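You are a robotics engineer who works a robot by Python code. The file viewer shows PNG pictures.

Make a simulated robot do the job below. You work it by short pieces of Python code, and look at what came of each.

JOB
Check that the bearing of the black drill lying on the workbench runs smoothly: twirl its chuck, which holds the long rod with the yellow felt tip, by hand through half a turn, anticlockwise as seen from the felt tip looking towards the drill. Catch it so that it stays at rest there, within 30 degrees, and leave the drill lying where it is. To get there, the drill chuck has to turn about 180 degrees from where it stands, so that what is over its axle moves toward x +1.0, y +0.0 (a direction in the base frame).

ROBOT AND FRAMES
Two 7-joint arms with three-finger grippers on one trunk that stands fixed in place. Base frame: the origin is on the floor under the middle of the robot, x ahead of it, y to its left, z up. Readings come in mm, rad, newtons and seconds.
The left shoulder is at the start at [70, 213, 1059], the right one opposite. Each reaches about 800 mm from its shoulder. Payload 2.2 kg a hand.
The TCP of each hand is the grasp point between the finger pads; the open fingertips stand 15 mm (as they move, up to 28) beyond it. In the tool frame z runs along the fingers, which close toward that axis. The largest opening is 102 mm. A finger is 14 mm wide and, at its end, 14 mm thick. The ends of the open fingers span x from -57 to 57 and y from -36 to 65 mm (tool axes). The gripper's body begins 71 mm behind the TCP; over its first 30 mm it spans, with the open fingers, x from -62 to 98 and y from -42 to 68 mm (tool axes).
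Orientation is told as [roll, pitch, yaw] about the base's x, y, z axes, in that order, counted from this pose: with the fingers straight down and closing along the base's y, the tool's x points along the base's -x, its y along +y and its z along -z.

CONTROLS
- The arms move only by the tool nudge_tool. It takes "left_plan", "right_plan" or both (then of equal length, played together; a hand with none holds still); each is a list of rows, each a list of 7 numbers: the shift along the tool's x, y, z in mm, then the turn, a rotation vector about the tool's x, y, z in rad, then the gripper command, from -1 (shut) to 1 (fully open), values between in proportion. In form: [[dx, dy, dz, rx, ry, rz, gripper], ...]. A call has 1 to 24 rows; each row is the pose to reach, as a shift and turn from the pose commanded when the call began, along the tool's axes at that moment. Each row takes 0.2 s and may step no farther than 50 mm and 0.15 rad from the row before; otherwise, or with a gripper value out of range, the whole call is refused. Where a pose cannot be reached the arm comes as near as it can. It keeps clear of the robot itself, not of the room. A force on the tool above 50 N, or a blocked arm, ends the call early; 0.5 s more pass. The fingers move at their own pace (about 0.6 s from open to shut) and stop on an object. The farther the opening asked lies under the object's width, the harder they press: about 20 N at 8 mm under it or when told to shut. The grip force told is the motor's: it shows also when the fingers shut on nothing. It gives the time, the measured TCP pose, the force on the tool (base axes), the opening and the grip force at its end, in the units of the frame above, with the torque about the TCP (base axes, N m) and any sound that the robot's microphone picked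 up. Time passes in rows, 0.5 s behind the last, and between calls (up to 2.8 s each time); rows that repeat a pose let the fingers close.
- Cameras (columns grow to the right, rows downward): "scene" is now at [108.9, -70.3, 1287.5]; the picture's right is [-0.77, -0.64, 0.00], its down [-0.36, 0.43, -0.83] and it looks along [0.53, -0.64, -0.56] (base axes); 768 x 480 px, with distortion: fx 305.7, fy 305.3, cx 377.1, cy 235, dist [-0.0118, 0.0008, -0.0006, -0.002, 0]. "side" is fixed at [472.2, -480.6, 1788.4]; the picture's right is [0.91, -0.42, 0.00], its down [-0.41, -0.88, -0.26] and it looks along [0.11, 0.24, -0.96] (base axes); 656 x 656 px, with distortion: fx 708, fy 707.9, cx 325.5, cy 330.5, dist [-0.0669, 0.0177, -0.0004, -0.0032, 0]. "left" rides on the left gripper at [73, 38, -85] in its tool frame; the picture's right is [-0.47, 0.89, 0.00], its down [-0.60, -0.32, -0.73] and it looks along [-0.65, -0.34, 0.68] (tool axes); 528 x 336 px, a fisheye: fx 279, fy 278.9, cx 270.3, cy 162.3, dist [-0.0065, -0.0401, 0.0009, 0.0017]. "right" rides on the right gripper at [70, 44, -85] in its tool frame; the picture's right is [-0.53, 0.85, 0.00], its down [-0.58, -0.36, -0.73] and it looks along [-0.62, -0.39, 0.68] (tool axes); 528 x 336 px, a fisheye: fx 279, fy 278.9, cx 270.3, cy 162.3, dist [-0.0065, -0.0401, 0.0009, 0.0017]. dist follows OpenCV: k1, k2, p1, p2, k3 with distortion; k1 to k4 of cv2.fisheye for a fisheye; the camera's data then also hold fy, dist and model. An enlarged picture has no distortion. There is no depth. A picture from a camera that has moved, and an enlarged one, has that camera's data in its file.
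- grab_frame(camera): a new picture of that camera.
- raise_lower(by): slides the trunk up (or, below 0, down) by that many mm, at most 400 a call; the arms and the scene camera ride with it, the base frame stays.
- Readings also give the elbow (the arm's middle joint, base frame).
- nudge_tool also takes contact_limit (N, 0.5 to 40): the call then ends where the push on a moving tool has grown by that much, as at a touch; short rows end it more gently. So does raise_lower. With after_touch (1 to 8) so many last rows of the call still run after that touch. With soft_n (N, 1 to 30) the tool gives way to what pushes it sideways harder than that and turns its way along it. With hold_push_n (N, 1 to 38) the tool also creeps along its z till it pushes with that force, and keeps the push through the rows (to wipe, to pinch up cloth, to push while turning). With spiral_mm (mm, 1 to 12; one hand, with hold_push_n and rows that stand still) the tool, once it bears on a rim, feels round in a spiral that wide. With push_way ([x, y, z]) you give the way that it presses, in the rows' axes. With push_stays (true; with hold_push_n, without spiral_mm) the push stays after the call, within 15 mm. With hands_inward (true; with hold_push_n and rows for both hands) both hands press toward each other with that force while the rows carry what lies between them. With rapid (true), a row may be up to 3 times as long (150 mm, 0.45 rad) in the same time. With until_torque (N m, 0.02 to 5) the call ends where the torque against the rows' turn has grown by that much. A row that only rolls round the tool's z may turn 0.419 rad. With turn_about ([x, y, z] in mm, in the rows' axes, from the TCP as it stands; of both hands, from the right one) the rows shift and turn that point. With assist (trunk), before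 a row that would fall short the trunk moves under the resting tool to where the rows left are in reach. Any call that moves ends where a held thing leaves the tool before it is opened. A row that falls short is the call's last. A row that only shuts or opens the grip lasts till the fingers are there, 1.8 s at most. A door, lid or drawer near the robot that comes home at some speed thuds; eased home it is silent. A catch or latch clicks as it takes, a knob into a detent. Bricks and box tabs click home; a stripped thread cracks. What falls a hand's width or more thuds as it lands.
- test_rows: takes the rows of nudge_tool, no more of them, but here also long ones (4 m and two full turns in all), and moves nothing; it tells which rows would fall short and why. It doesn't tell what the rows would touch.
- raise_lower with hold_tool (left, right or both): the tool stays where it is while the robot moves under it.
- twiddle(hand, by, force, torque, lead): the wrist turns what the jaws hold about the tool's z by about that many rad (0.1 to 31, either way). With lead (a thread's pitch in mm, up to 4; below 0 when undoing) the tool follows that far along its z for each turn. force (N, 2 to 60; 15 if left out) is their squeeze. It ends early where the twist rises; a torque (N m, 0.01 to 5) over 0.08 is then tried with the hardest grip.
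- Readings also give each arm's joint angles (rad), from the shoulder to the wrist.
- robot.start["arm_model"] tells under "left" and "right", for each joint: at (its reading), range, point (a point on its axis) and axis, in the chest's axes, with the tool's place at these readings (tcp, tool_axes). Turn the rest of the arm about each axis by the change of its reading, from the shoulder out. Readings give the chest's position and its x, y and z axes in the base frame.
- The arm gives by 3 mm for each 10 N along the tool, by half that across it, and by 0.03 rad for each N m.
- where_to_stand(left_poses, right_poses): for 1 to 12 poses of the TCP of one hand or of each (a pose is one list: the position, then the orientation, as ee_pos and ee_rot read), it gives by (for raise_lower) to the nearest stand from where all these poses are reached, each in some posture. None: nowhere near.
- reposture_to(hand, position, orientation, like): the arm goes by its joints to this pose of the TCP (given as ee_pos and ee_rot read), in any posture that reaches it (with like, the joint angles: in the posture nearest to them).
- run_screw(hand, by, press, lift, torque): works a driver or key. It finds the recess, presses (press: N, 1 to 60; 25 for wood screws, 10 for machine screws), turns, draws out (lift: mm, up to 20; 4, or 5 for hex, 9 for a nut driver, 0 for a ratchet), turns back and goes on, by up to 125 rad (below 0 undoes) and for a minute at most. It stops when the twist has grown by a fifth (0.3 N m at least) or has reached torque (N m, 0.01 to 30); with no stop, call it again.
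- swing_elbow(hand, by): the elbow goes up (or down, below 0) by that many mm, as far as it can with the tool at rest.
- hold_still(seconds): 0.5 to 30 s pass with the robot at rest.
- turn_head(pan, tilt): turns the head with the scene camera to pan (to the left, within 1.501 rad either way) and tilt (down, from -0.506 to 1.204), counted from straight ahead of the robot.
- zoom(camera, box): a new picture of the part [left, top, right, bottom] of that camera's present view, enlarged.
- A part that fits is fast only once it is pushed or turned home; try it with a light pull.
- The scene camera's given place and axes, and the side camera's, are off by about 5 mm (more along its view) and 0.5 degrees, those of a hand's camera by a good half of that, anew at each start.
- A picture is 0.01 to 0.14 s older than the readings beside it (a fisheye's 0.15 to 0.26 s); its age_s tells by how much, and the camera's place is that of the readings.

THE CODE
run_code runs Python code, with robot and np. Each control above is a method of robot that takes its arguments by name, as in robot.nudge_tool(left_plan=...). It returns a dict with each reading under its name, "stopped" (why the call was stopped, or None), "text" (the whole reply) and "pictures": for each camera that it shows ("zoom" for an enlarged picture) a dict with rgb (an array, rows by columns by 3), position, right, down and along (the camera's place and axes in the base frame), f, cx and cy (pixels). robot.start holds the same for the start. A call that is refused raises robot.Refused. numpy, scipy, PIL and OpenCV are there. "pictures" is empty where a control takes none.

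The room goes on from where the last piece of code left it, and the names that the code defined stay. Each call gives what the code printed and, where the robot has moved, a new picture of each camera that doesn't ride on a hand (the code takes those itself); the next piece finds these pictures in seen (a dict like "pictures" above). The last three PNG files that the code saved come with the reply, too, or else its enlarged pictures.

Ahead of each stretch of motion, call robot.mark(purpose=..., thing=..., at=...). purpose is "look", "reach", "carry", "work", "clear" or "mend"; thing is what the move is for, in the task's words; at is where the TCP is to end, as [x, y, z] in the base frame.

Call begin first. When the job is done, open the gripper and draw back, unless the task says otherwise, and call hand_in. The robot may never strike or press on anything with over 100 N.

Request:
begin()

```text
The code runs in /workdir/runs/start0.
clock: 0.0
left_ee_pos: [479.9, -23.9, 1170.1]
left_ee_rot: [0.0, -0.004, 0.002]
left_contact_force: [-0.4, 0.5, -0.7]
left_moment: [-0.02, -0.01, -0.02]
left_opening: 99.8
left_gripper_force: 0.1
left_joint angles: [2.297, -0.166, -1.761, 0.552, 2.231, -2.011, 0.799]
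left_elbow: [292.1, 135.2, 1249.5]
right_ee_pos: [322.4, -344.4, 1072.7]
right_ee_rot: [0.0, 0.0, -0.002]
right_contact_force: [0.4, -1.0, -0.1]
right_moment: [0.02, 0.02, 0.02]
right_opening: 99.8
right_gripper_force: 0.0
right_joint angles: [0.052, 2.049, 0.456, 1.991, -0.913, 1.784, -2.546]
right_elbow: [90.1, -475.2, 1207.1]
trunk travel left (down, up): [-596.0, 344.0]
chest position: [0.5, -0.4, 1059.0]
chest axes: [[1.0, -0.0002, 0.0], [0.0002, 1.0, 0.0], [0.0, 0.0, 1.0]]
head pan, tilt: [-0.873, 0.59]
at 0 s; pictures: scene, side
```

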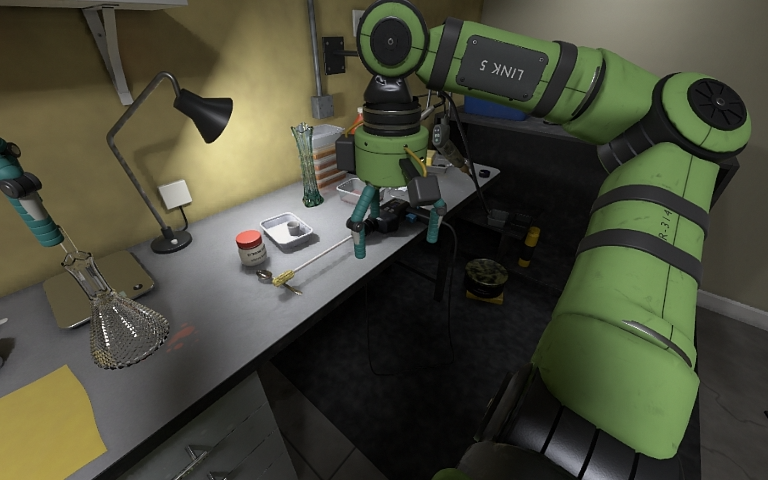

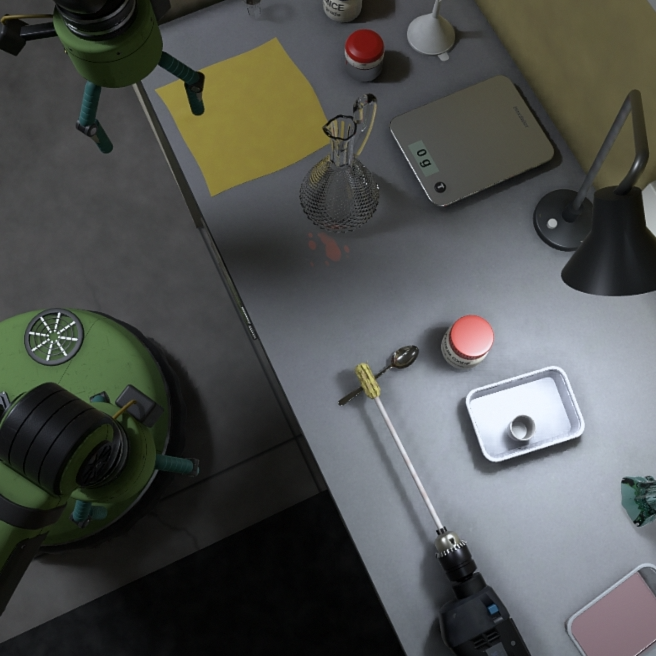

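```python
from PIL import Image
import json
print(robot.start.keys())
print(robot.start['arm_model'])
def sv(p,name):
    Image.fromarray(p['rgb']).save(name)
z1=robot.zoom(camera='side',box=[390,490,555,655])['pictures']['zoom']; sv(z1,'z1.png')
z2=robot.zoom(camera='scene',box=[320,170,448,250])['pictures']['zoom']; sv(z2,'z2.png')
z3=robot.zoom(camera='side',box=[320,320,450,450])['pictures']['zoom']; sv(z3,'z3.png')
for z in (z1,z2,z3): print({k:v for k,v in z.items() if k!='rgb'}, z['rgb'].shape)
```

```text
dict_keys(['stopped', 'text', 'clock', 'left_ee_pos', 'left_ee_rot', 'left_contact_force', 'left_moment', 'left_opening', 'left_gripper_force', 'left_joint angles', 'left_elbow', 'right_ee_pos', 'right_ee_rot', 'right_contact_force', 'right_moment', 'right_opening', 'right_gripper_force', 'right_joint angles', 'right_elbow', 'trunk travel left (down, up)', 'chest position', 'chest axes', 'head pan, tilt', 'pictures', 'arm_model'])
{'left': {'at': [2.29703, -0.16581, -1.76069, 0.55083, 2.23001, -2.0101, 0.79988], 'range': [[-1.15192, 2.96706], [-0.40143, 2.56563], [-2.56563, 2.56563], [0.03491, 2.51327], [-2.86234, 2.86234], [-2.00713, 2.00713], [-3.00197, 3.00197]], 'point': [[70.0, 146.2, 0.0], [70.0, 213.3, 0.0], [136.7, 198.3, 59.3], [292.5, 135.6, 190.4], [359.7, 99.2, 244.4], [479.1, -23.4, 325.4], [479.2, -23.5, 270.4]], 'axis': [[0.0, -1.0, 0.0], [-0.664, 0.0, 0.7477], [-0.7374, 0.1651, -0.6549], [0.6754, 0.1862, -0.7136], [-0.6305, 0.6476, -0.4279], [-0.716, -0.6981, -0.0015], [-0.0031, 0.001, 1.0]], 'slides': [False, False, False, False, False, False, False], 'tcp': [479.7, -23.6, 111.9], 'tool_axes': [[-1.0, -0.0018, -0.0031], [-0.0018, 1.0, -0.001], [0.0031, -0.001, -1.0]]}, 'right': {'at': [0.05149, 2.04902, 0.45588, 1.9909, -0.91298, 1.78355, -2.54609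], 'range': [[-1.15192, 2.96706], [-0.40143, 2.56563], [-2.56563, 2.56563], [0.03491, 2.51327], [-2.86234, 2.86234], [-2.00713, 2.00713], [-3.00197, 3.00197]], 'point': [[70.0, -146.2, 0.0], [70.0, -213.3, 0.0], [67.9, -293.6, 41.6], [88.0, -475.2, 151.2], [169.9, -447.4, 187.1], [323.2, -343.8, 227.1], [323.2, -343.9, 172.1]], 'axis': [[0.0, -1.0, 0.0], [-0.9987, 0.0, -0.0515], [-0.0237, -0.8878, 0.4596], [-0.4807, 0.4132, 0.7734], [0.81, 0.5471, 0.2112], [-0.5597, 0.8287, -0.0001], [0.0, -0.0001, -1.0]], 'slides': [False, False, False, False, False, False, False], 'tcp': [323.2, -343.9, 13.6], 'tool_axes': [[-1.0, 0.0016, 0.0], [0.0016, 1.0, -0.0001], [0.0, -0.0001, -1.0]]}}
{'position': array([ 472.2, -480.6, 1788.4]), 'right': array([ 0.9073, -0.4205,  0.    ]), 'down': array([-0.4056, -0.8753, -0.2633]), 'along': array([ 0.1107,  0.2389, -0.9647]), 'f': 2701.2, 'cx': -245.3, 'cy': -611.6, 'age_s': 0.037} (656, 656, 3)
{'position': array([ 108.9,  -70.3, 1287.5]), 'right': array([-0.7665, -0.6422,  0.    ]), 'down': array([-0.3569,  0.4261, -0.8313]), 'along': array([ 0.5339, -0.6372, -0.5558]), 'f': 1829.2, 'cx': 341.9, 'cy': 389.8, 'age_s': 0.052} (480, 768, 3)
{'position': array([ 472.2, -480.6, 1788.4]), 'right': array([ 0.9073, -0.4205,  0.    ]), 'down': array([-0.4056, -0.8753, -0.2633]), 'along': array([ 0.1107,  0.2389, -0.9647]), 'f': 3550.4, 'cx': 27.5, 'cy': 53.0, 'age_s': 0.037} (656, 656, 3)
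at 0 s; pictures: z1.png, z2.png, z3.png
```

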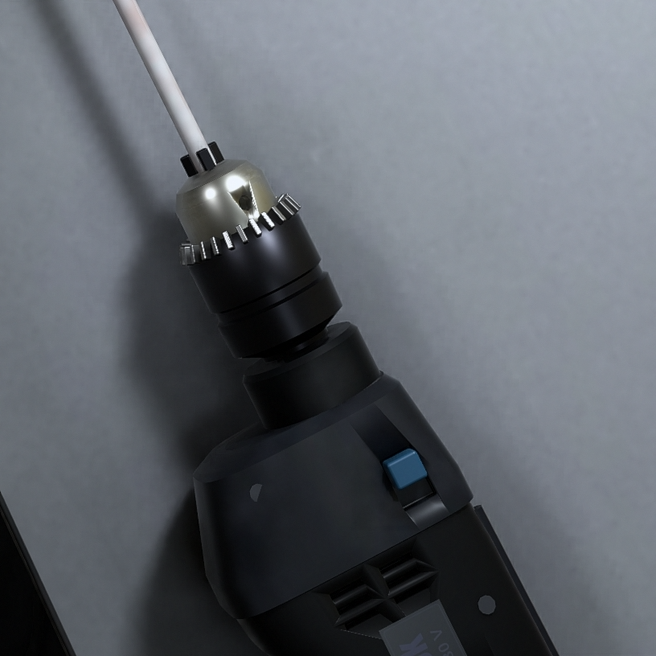

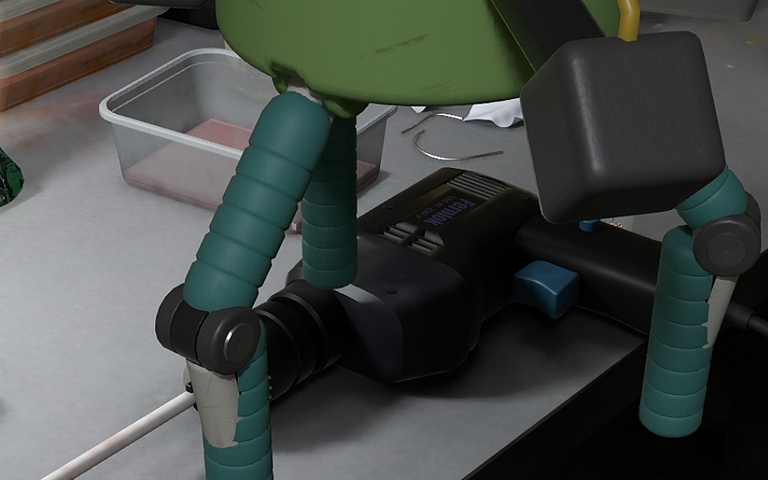

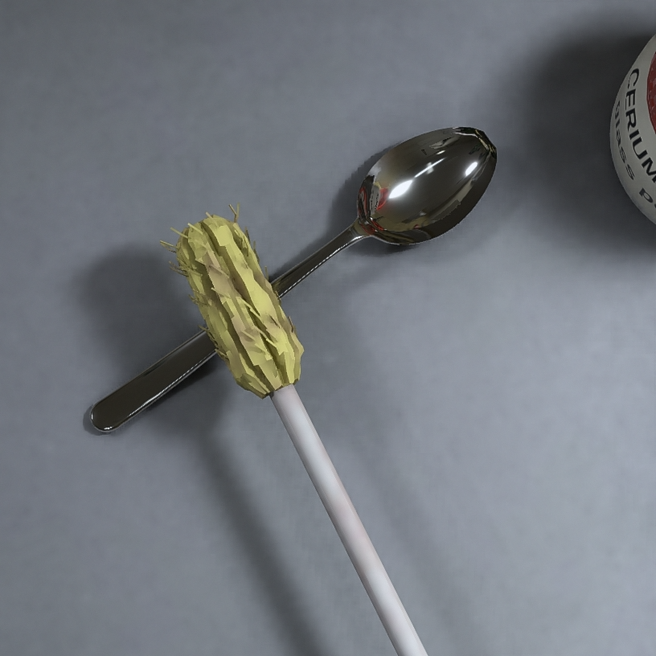

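```python
r=robot.grab_frame(camera='right')['pictures']['right']; sv(r,'r.png')
print({k:v for k,v in r.items() if k!='rgb'})
z4=robot.zoom(camera='scene',box=[245,220,373,300])['pictures']['zoom']; sv(z4,'z4.png')
z5=robot.zoom(camera='side',box=[400,500,510,610])['pictures']['zoom']; sv(z5,'z5.png')
for z in (z4,z5): print({k:v for k,v in z.items() if k!='rgb'}, z['rgb'].shape)
print({k:v for k,v in robot.start['pictures']['side'].items() if k!='rgb'})
```

```text
{'position': array([ 253.3, -299.5, 1158.3]), 'right': array([5.363e-01, 8.441e-01, 3.000e-04]), 'down': array([ 0.5758, -0.3661,  0.731 ]), 'along': array([ 0.6172, -0.3918, -0.6823]), 'f': 279.0, 'cx': 270.3, 'cy': 162.3, 'fy': 278.9, 'dist': array([-0.0065, -0.0401,  0.0009,  0.0017]), 'model': 'fisheye', 'age_s': 0.205}
{'position': array([ 108.9,  -70.3, 1287.5]), 'right': array([-0.7665, -0.6422,  0.    ]), 'down': array([-0.3569,  0.4261, -0.8313]), 'along': array([ 0.5339, -0.6372, -0.5558]), 'f': 1827.3, 'cx': 790.9, 'cy': 89.9, 'age_s': 0.052} (480, 768, 3)
{'position': array([ 472.2, -480.6, 1788.4]), 'right': array([ 0.9073, -0.4205,  0.    ]), 'down': array([-0.4056, -0.8753, -0.2633]), 'along': array([ 0.1107,  0.2389, -0.9647]), 'f': 4080.9, 'cx': -430.5, 'cy': -982.9, 'age_s': 0.037} (656, 656, 3)
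{'position': array([ 472.2, -480.6, 1788.4]), 'right': array([ 0.9073, -0.4205,  0.    ]), 'down': array([-0.4056, -0.8753, -0.2633]), 'along': array([ 0.1107,  0.2389, -0.9647]), 'f': 708.0, 'cx': 325.5, 'cy': 330.5, 'fy': 707.9, 'dist': array([-0.0669,  0.0177, -0.0004, -0.0032,  0.    ]), 'model': 'radial', 'age_s': 0.037}
at 0 s; pictures: r.png, z4.png, z5.png
```

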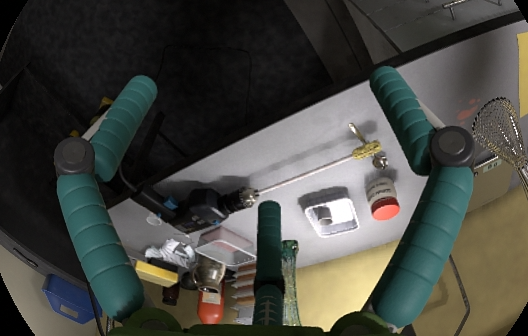

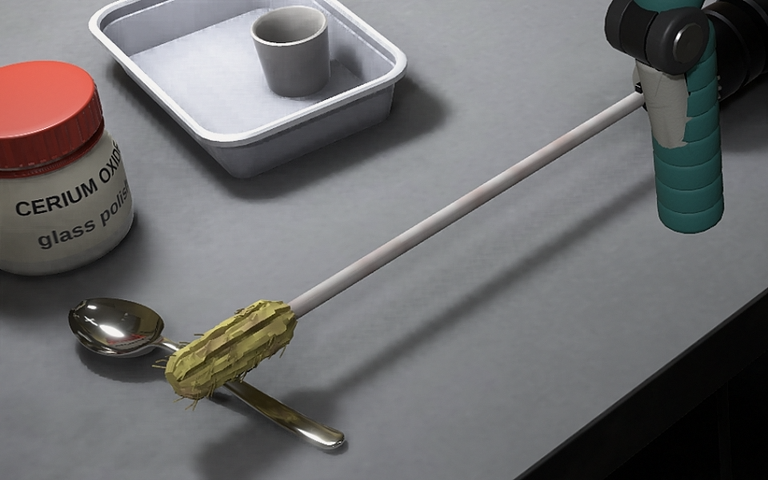

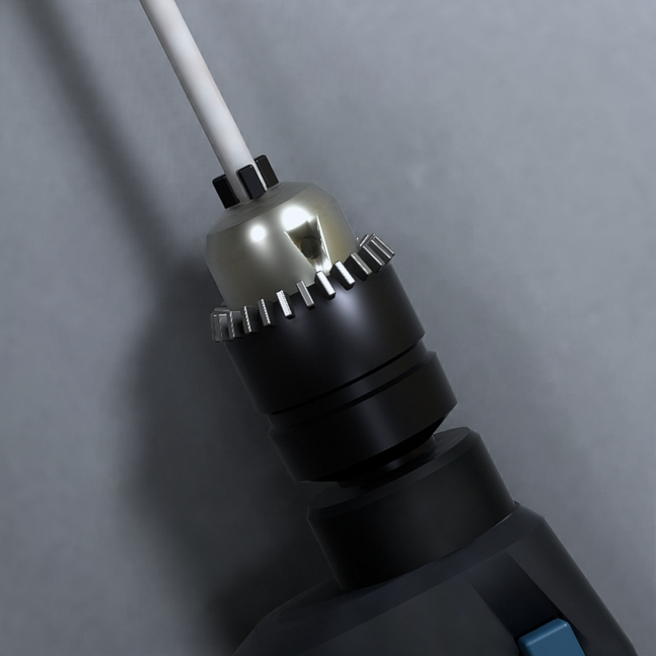

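```python
import cv2
from scipy.spatial.transform import Rotation as Rot
np.set_printoptions(precision=3,suppress=True)
def ray(p,u,v):
    if p.get('dist') is not None:
        K=np.array([[p['f'],0,p['cx']],[0,p.get('fy',p['f']),p['cy']],[0,0,1.]])
        pt=np.array([[[u,v]]],float)
        if p.get('model')=='fisheye': x,y=cv2.fisheye.undistortPoints(pt,K,np.array(p['dist'],float))[0,0]
        else: x,y=cv2.undistortPoints(pt,K,np.array(p['dist'],float))[0,0]
    else:
        x=(u-p['cx'])/p['f'];y=(v-p['cy'])/p['f']
    d=x*np.array(p['right'])+y*np.array(p['down'])+np.array(p['along'])
    return np.array(p['position'],float),d/np.linalg.norm(d)
def tri(*rs):
    A=np.zeros((3,3));b=np.zeros(3)
    for o,d in rs:
        M=np.eye(3)-np.outer(d,d);A+=M;b+=M@o
    X=np.linalg.solve(A,b)
    return X,[round(float(np.linalg.norm(np.cross(X-o,d))),1) for o,d in rs]
def proj(p,X):
    X=np.atleast_2d(X)-p['position']
    c=np.stack([X@p['right'],X@p['down'],X@p['along']],1)
    if p.get('dist') is not None:
        K=np.array([[p['f'],0,p['cx']],[0,p.get('fy',p['f']),p['cy']],[0,0,1.]])
        if p.get('model')=='fisheye': return cv2.fisheye.projectPoints(c[None],np.zeros(3),np.zeros(3),K,np.array(p['dist'],float))[0][0]
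        return cv2.projectPoints(c,np.zeros(3),np.zeros(3),K,np.array(p['dist'],float))[0][:,0]
    return np.stack([p['f']*c[:,0]/c[:,2]+p['cx'],p['f']*c[:,1]/c[:,2]+p['cy']],1)
def atz(r,z):
    o,d=r; return o+d*(z-o[2])/d[2]
print('felt-rod',tri(ray(z3,284,391),ray(z4,296,309)))
print('rod-jaw',tri(ray(z5,241,170),ray(z4,641,98)))
print('spoon end',tri(ray(z3,92,421),ray(z4,344,443)))
print('spoon tip',tri(ray(z3,487,137),ray(z4,72,303)))
print('blue switch top-screw', tri(ray(z1,257,491),ray(z2,391,292)))
zr=robot.zoom(camera='right',box=[190,160,300,230])['pictures']['zoom']; sv(zr,'zr.png')
zr2=robot.zoom(camera='right',box=[300,110,410,180])['pictures']['zoom']; sv(zr2,'zr2.png')
```

```text
felt-rod (array([ 604.874, -360.362,  823.922]), [2.2, 2.2])
rod-jaw (array([ 606.029, -554.144,  821.652]), [2.0, 2.0])
spoon end (array([ 556.276, -341.38 ,  797.496]), [1.5, 1.5])
spoon tip (array([ 692.445, -315.791,  808.122]), [0.6, 0.6])
blue switch top-screw (array([ 570.867, -654.781,  845.177]), [1.9, 1.9])
at 0 s; pictures: zr.png, zr2.png
```

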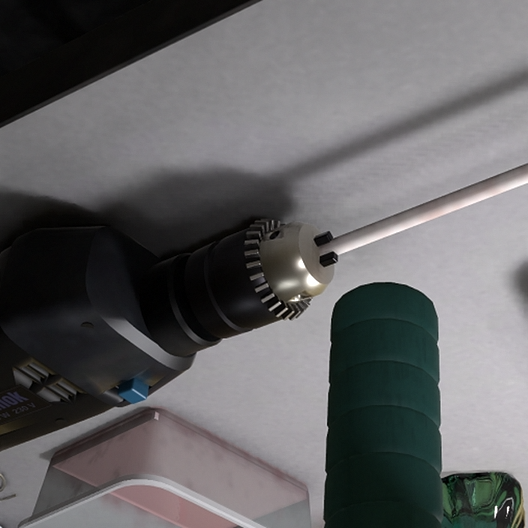

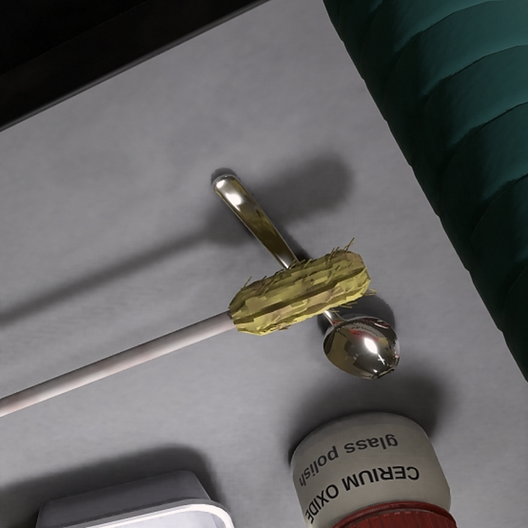

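```python
print('felt-rod',tri(ray(z3,284,391),ray(z4,296,309),ray(zr2,231,319)))
print('rod-jaw',tri(ray(z5,241,170),ray(z4,641,98),ray(zr,333,247)))
print('spoon end',tri(ray(z3,92,421),ray(z4,344,443),ray(zr2,221,174)))
print('screw', tri(ray(z1,257,491),ray(z2,391,292),ray(zr,87,325)))
for n,a,b in [('ring',(211,328),(394,246)),('sleeve front',(224,345),(392,266)),('sleeve rear',(257,410),(424,335)),('band front',(270,432),(436,354)),('band rear',(291,479),(457,403)),('collar',(307,515),(480,437)),('collar rear',(337,580),(516,503)),('nose',(206,250),(338,198))]:
    A=atz(ray(z5,*a),822);B=atz(ray(z5,*b),822);print(n,(A+B)/2,np.linalg.norm(A-B))
S=robot.start['pictures']['side']
print('edge',atz(ray(S,330,490),792),atz(ray(S,405,650),792))
def Rof(e): return Rot.from_euler('xyz',e).as_matrix()@np.diag([-1.,1,-1])
def eof(R): return Rot.from_matrix(R@np.diag([-1.,1,-1])).as_euler('xyz')
def Ra(al,yaw=0):
    a=np.radians(al); z=np.array([np.cos(a),0,-np.sin(a)]); x=np.array([0,1.,0]); y=np.cross(z,x)
    return Rot.from_euler('z',yaw,degrees=True).as_matrix()@np.stack([x,y,z],1)
def row(P0,R0,P,R,g): return [float(v) for v in list(R0.T@(np.array(P)-P0))+list(Rot.from_matrix(R0.T@R).as_rotvec())+[g]]
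P0=np.array(robot.start['right_ee_pos']);R0=Rof(robot.start['right_ee_rot'])
for al in (35,40,45):
    R=Ra(al)
    rows=[row(P0,R0,p,R,-1) for p in ([550,-600,880],[570,-600,857],[590,-600,863],[607,-600,857],[630,-600,838])]
    print(al,eof(R),robot.test_rows(right_plan=rows)['text'])
zf=robot.zoom(camera='scene',box=[320,170,464,270])['pictures']['zoom']; sv(zf,'zf.png')
zg=robot.zoom(camera='side',box=[60,20,220,180])['pictures']['zoom']; sv(zg,'zg.png')
zh=robot.zoom(camera='scene',box=[0,130,160,260])['pictures']['zoom']; sv(zh,'zh.png')
```

```text
felt-rod (array([ 604.841, -359.234,  830.615]), [0.6, 6.2, 5.8])
rod-jaw (array([ 606.018, -552.77 ,  828.302]), [0.7, 5.9, 5.5])
spoon end (array([ 556.819, -340.238,  803.616]), [0.8, 5.4, 5.7])
screw (array([ 570.845, -653.143,  851.532]), [1.1, 5.6, 5.1])
ring [ 608.406 -581.252  822.   ] 45.81166355280181
sleeve front [ 607.676 -585.318  822.   ] 42.35769654373233
sleeve rear [ 607.637 -601.164  822.   ] 41.60262730905867
band front [ 608.149 -606.227  822.   ] 41.627858354067634
band rear [ 607.656 -617.256  822.   ] 41.31715976324486
collar [ 608.152 -625.65   822.   ] 42.86045343023159
collar rear [ 608.363 -640.937  822.   ] 43.84343498907924
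nose [ 608.423 -566.206  822.   ] 32.531991038100905
edge [ 496.433 -443.438  792.   ] [ 498.721 -673.897  792.   ]
35 [ 0.96   0.    -1.571] every row is in reach
40 [ 0.873  0.    -1.571] every row is in reach
45 [ 0.785  0.    -1.571] every row is in reach
at 0 s; pictures: scene, side, zf.png, zg.png, zh.png
```

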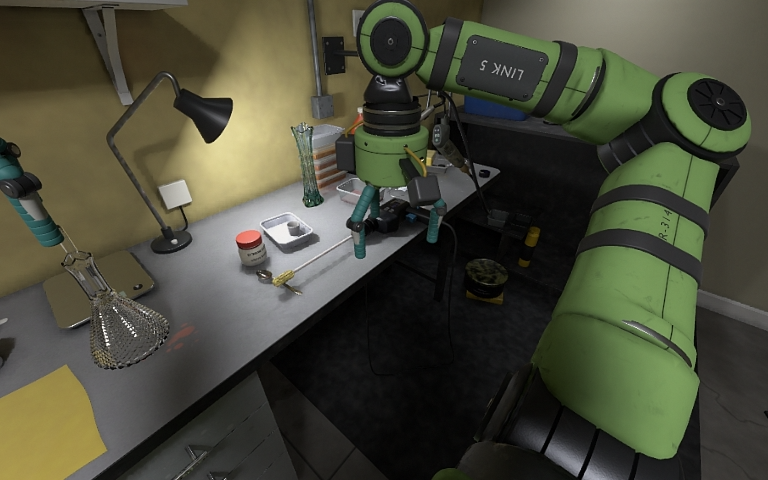

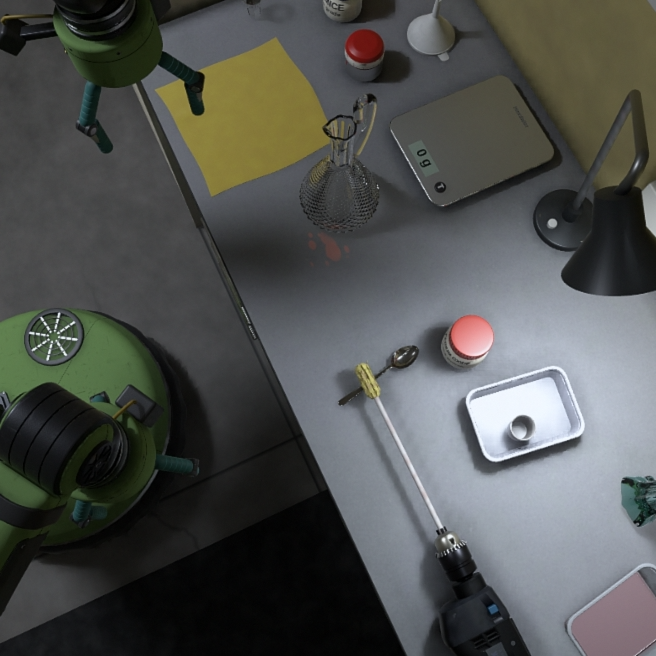

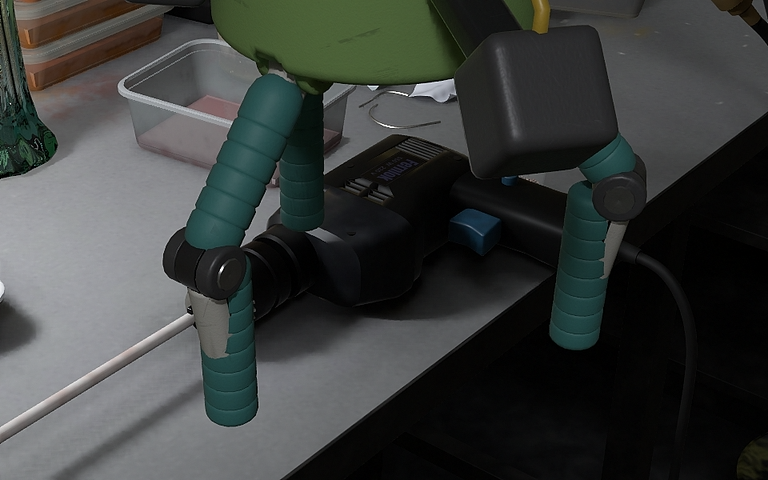

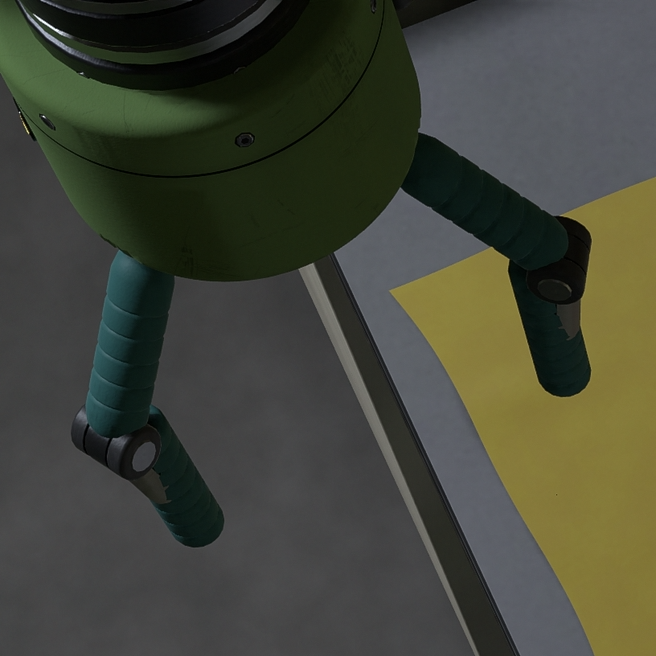

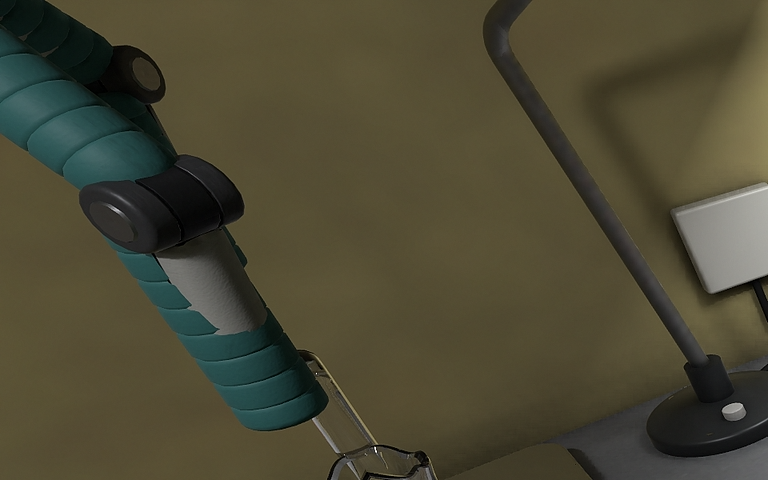

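```python
za=robot.zoom(camera='scene',box=[300,10,540,230])['pictures']['zoom']; sv(za,'za.png')
l=robot.grab_frame(camera='left')['pictures']['left']; sv(l,'l.png')
def refs():
    return dict(chuck=robot.zoom(camera='side',box=[400,500,510,610])['pictures']['zoom'],
      felt=robot.zoom(camera='side',box=[320,330,430,440])['pictures']['zoom'],
      rod=robot.zoom(camera='side',box=[340,395,480,535])['pictures']['zoom'],
      sfelt=robot.zoom(camera='scene',box=[245,220,373,300])['pictures']['zoom'],
      schuck=robot.zoom(camera='scene',box=[310,175,438,255])['pictures']['zoom'])
ref0=refs(); sv(ref0['rod'],'rod0.png')
```

```text
at 0 s; pictures: za.png, l.png, rod0.png
```

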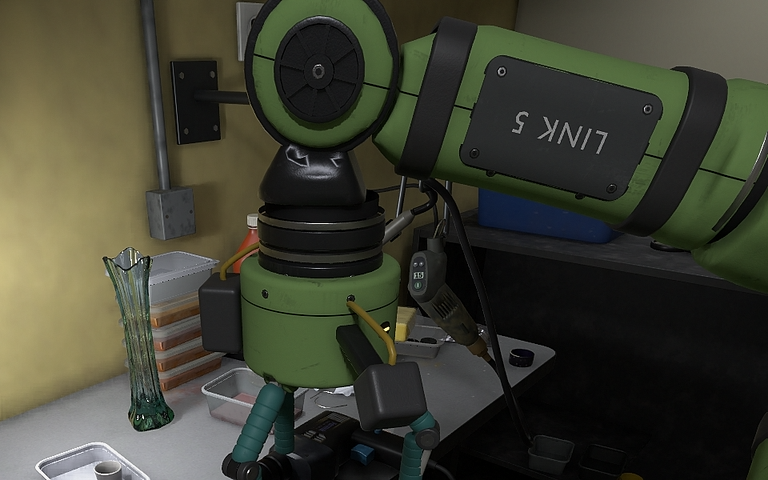

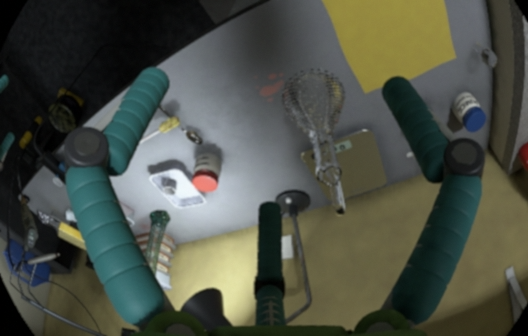

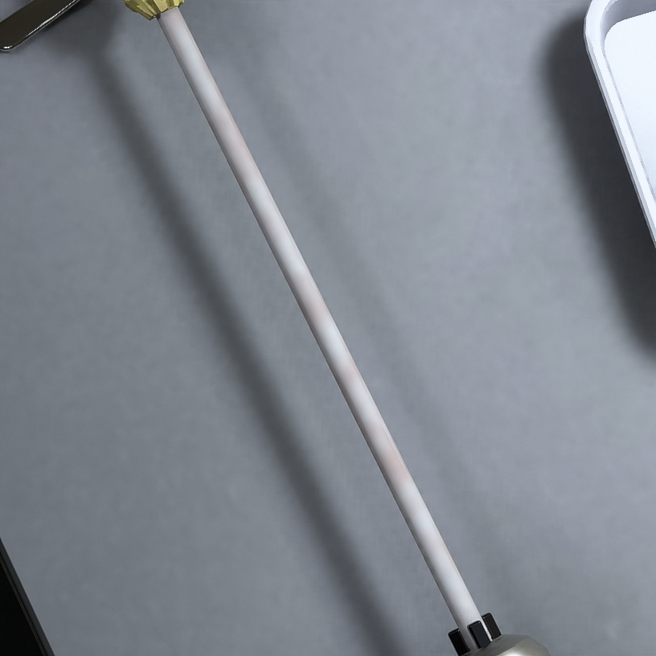

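```python
print('hanging tool',tri(ray(za,455,320),ray(l,29,222)))
def bez(ps,t):
    ps=[np.array(p,float) for p in ps]
    while len(ps)>1: ps=[a*(1-t)+b*t for a,b in zip(ps,ps[1:])]
    return ps[0]
R1=Ra(45); P1=np.array([539,-602,885.])
rv=Rot.from_matrix(R0.T@R1).as_rotvec(); print(np.linalg.norm(rv))
N=20; rows=[]
for i in range(1,N+1):
    s=0.5-0.5*np.cos(np.pi*i/N)
    p=bez([P0,P0+np.array([50,-100,-40]),P1-90*R1[:,2],P1],s)
    rows.append(row(P0,R0,p,R0@Rot.from_rotvec(rv*s).as_matrix(),max(-1,1-2*i/12)))
a=np.array(rows); print(np.linalg.norm(np.diff(a[:,:3],axis=0),axis=1).max(),np.linalg.norm(np.diff(a[:,3:6],axis=0),axis=1).max())
print(robot.test_rows(right_plan=rows)['text'])
```

```text
hanging tool (array([  566.957, -1026.355,   945.736]), [16.0, 16.0])
1.7160460257190817
35.00041622328872 0.1342243710088895
every row is in reach
at 0 s; pictures: scene, side
```

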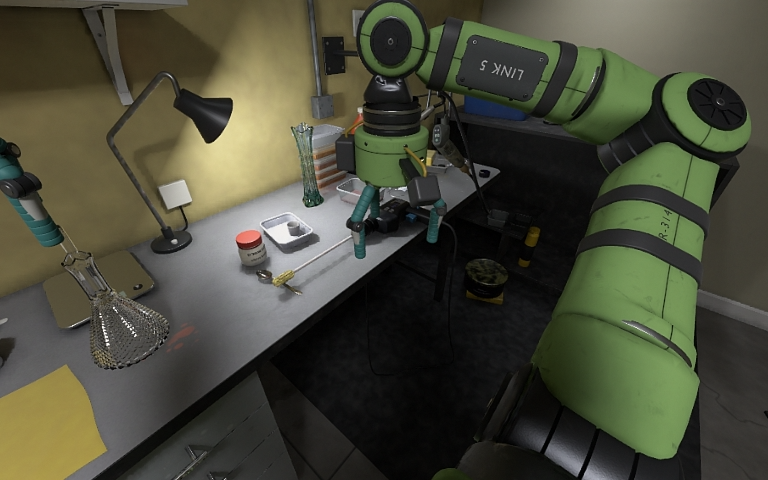

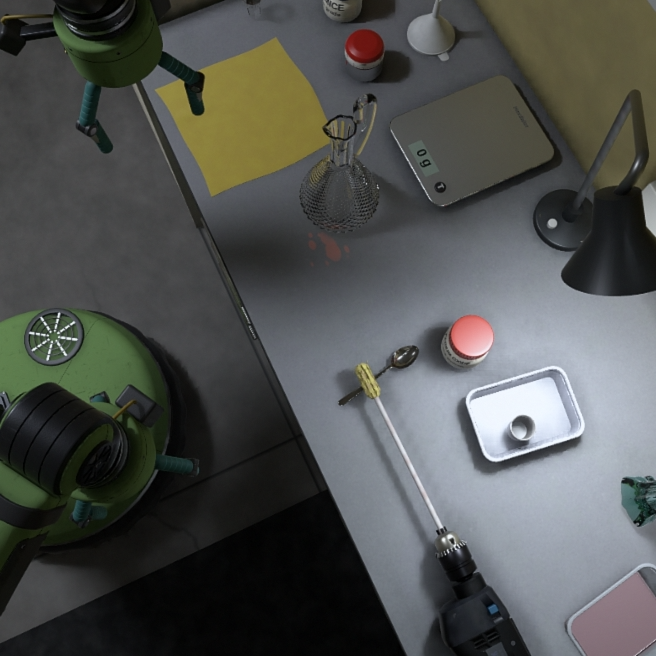

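```python
zopen=robot.zoom(camera='right',box=[40,40,500,300])['pictures']['zoom']
robot.mark(purpose='reach',thing='drill chuck',at=[566,-602,857])
o=robot.nudge_tool(right_plan=rows); print(o['text'])
Pc=P1.copy();Rc=R1.copy()
h1=robot.grab_frame(camera='right')['pictures']['right']; sv(h1,'h1.png')
s1=robot.zoom(camera='side',box=[380,500,500,620])['pictures']['zoom']; sv(s1,'s1.png')
c1=robot.zoom(camera='scene',box=[320,175,448,255])['pictures']['zoom']; sv(c1,'c1.png')
```

```text
clock: 4.5
left_ee_pos: [479.9, -23.9, 1170.1]
left_ee_rot: [0.0, -0.004, 0.002]
left_contact_force: [0.7, 1.0, -0.3]
left_moment: [-0.01, 0.04, -0.01]
left_opening: 99.8
left_gripper_force: 0.0
left_joint angles: [2.297, -0.166, -1.761, 0.55, 2.231, -2.011, 0.799]
left_elbow: [292.1, 135.2, 1249.5]
right_ee_pos: [538.7, -601.7, 884.2]
right_ee_rot: [0.784, -0.003, -1.573]
right_contact_force: [0.2, -0.4, -0.1]
right_moment: [0.02, 0.0, 0.02]
right_opening: 0.1
right_gripper_force: 19.6
right_joint angles: [0.401, 1.196, 0.023, 1.26, -1.815, 1.114, -1.902]
right_elbow: [139.0, -495.8, 968.0]
right joints allow a turn about the tool's z of: [5.411, -1.047]
trunk travel left (down, up): [-596.0, 344.0]
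chest position: [0.5, -0.4, 1059.0]
chest axes: [[1.0, 0.0, 0.0], [0.0, 1.0, 0.0], [0.0, 0.0, 1.0]]
head pan, tilt: [-0.873, 0.59]
at 4 s; pictures: scene, side, h1.png, s1.png, c1.png
```

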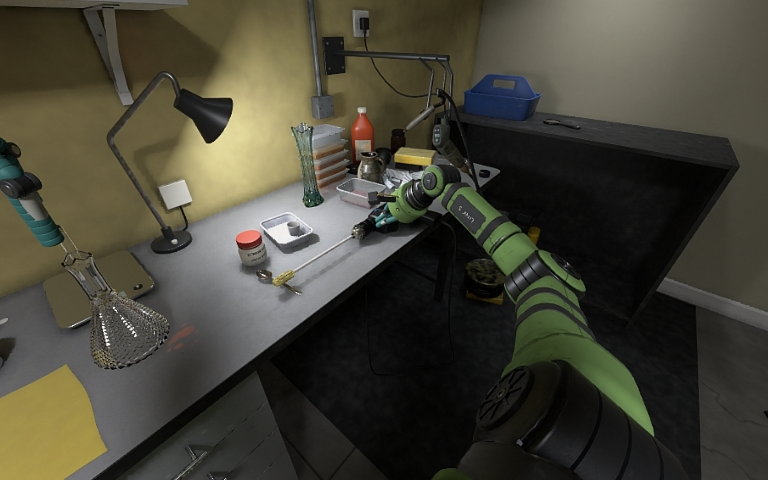

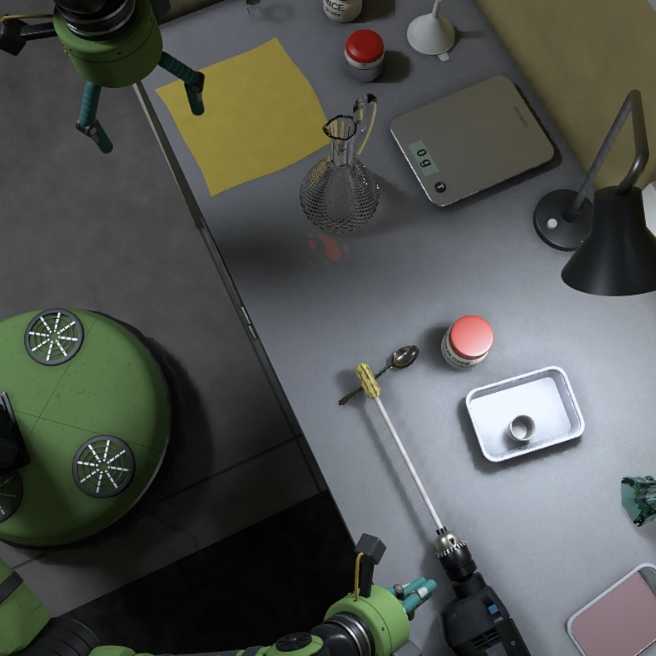

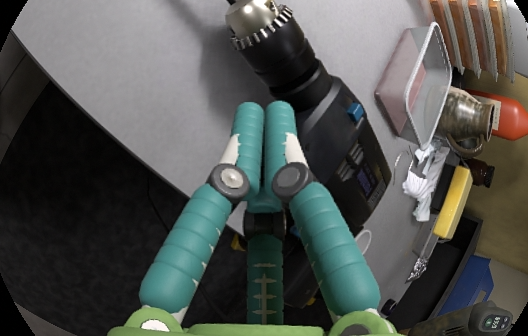

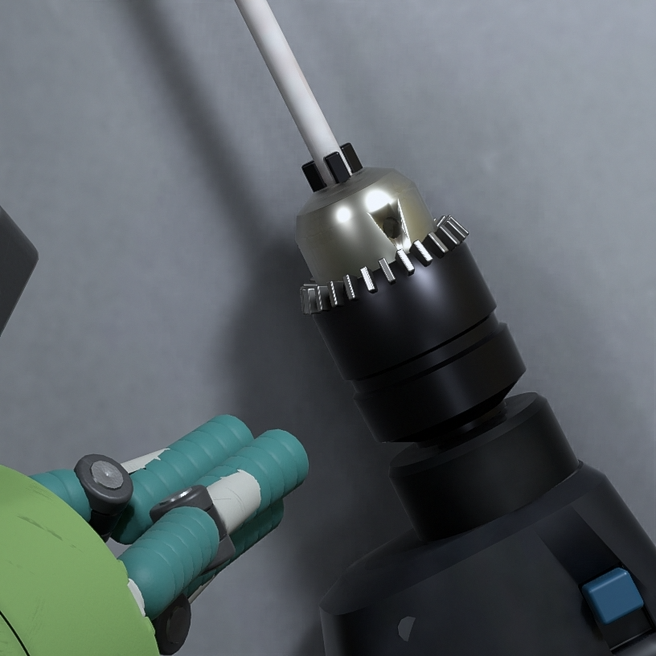

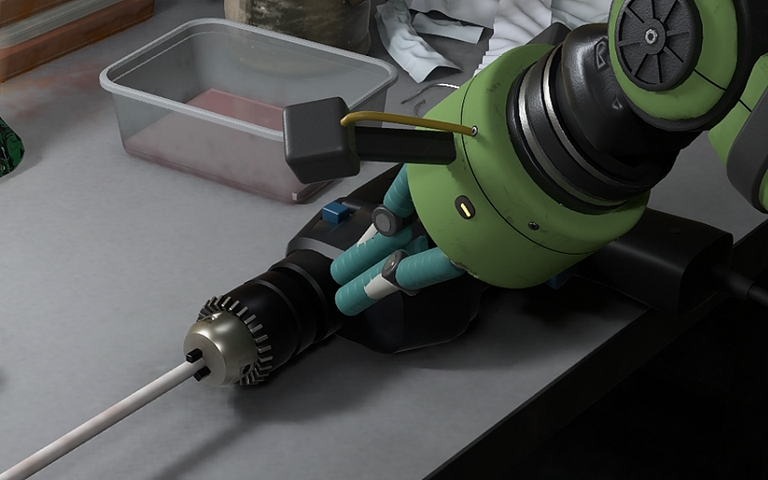

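```python
hz=robot.zoom(camera='right',box=[170,0,370,200])['pictures']['zoom']
print({k:v for k,v in hz.items() if k!='rgb'})
Pm=np.array(o['right_ee_pos']);Rm=Rof(o['right_ee_rot'])
tt=np.linspace(0,2*np.pi,60)
def fingers(P,R,zs=(28,)):
    out=[]
    for a in (90,210,330):
        c=8.1*np.array([np.cos(np.radians(a)),np.sin(np.radians(a))])
        for z in zs:
            out.append(P+(R@np.stack([c[0]+7*np.cos(tt),c[1]+7*np.sin(tt),z+0*tt])).T)
    return out
def chuck(C,s=1):
    out=[]
    for dy,r in ((20.7,22.9),(0.8,20.8),(-4.2,20.8),(-15.3,20.7),(-23.6,21.5),(-39,21.5),(47,4)):
        out.append(np.array(C)+s*np.stack([r*np.cos(tt),dy+0*tt,r*np.sin(tt)],1))
    return out
def ov(p,curves,name,off=(0,0),k=2):
    im=cv2.resize(np.ascontiguousarray((255*(p['rgb']/255.)**0.6).astype(np.uint8)),None,fx=k,fy=k,interpolation=cv2.INTER_CUBIC)
    for c in curves:
        q=(proj(p,c)+np.array(off)+0.5)*k-0.5
        cv2.polylines(im,[np.round(q*8).astype(np.int32)],False,(255,40,40),1,cv2.LINE_AA,3)
    Image.fromarray(im).save(name)
C=np.array([606,-601,828.])
for p,n in ((hz,'o1.png'),(s1,'o2.png'),(c1,'o3.png')): ov(p,fingers(Pm,Rm)+chuck(C),n)
```

```text
{'position': array([ 511.3, -531.1,  975.6]), 'right': array([ 0.599, -0.534,  0.597]), 'down': array([-0.775, -0.576,  0.262]), 'along': array([ 0.204, -0.619, -0.758]), 'f': 607.6, 'cx': 264.8, 'cy': 435.0, 'age_s': 0.192}
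at 4 s; pictures: o1.png, o2.png, o3.png
```

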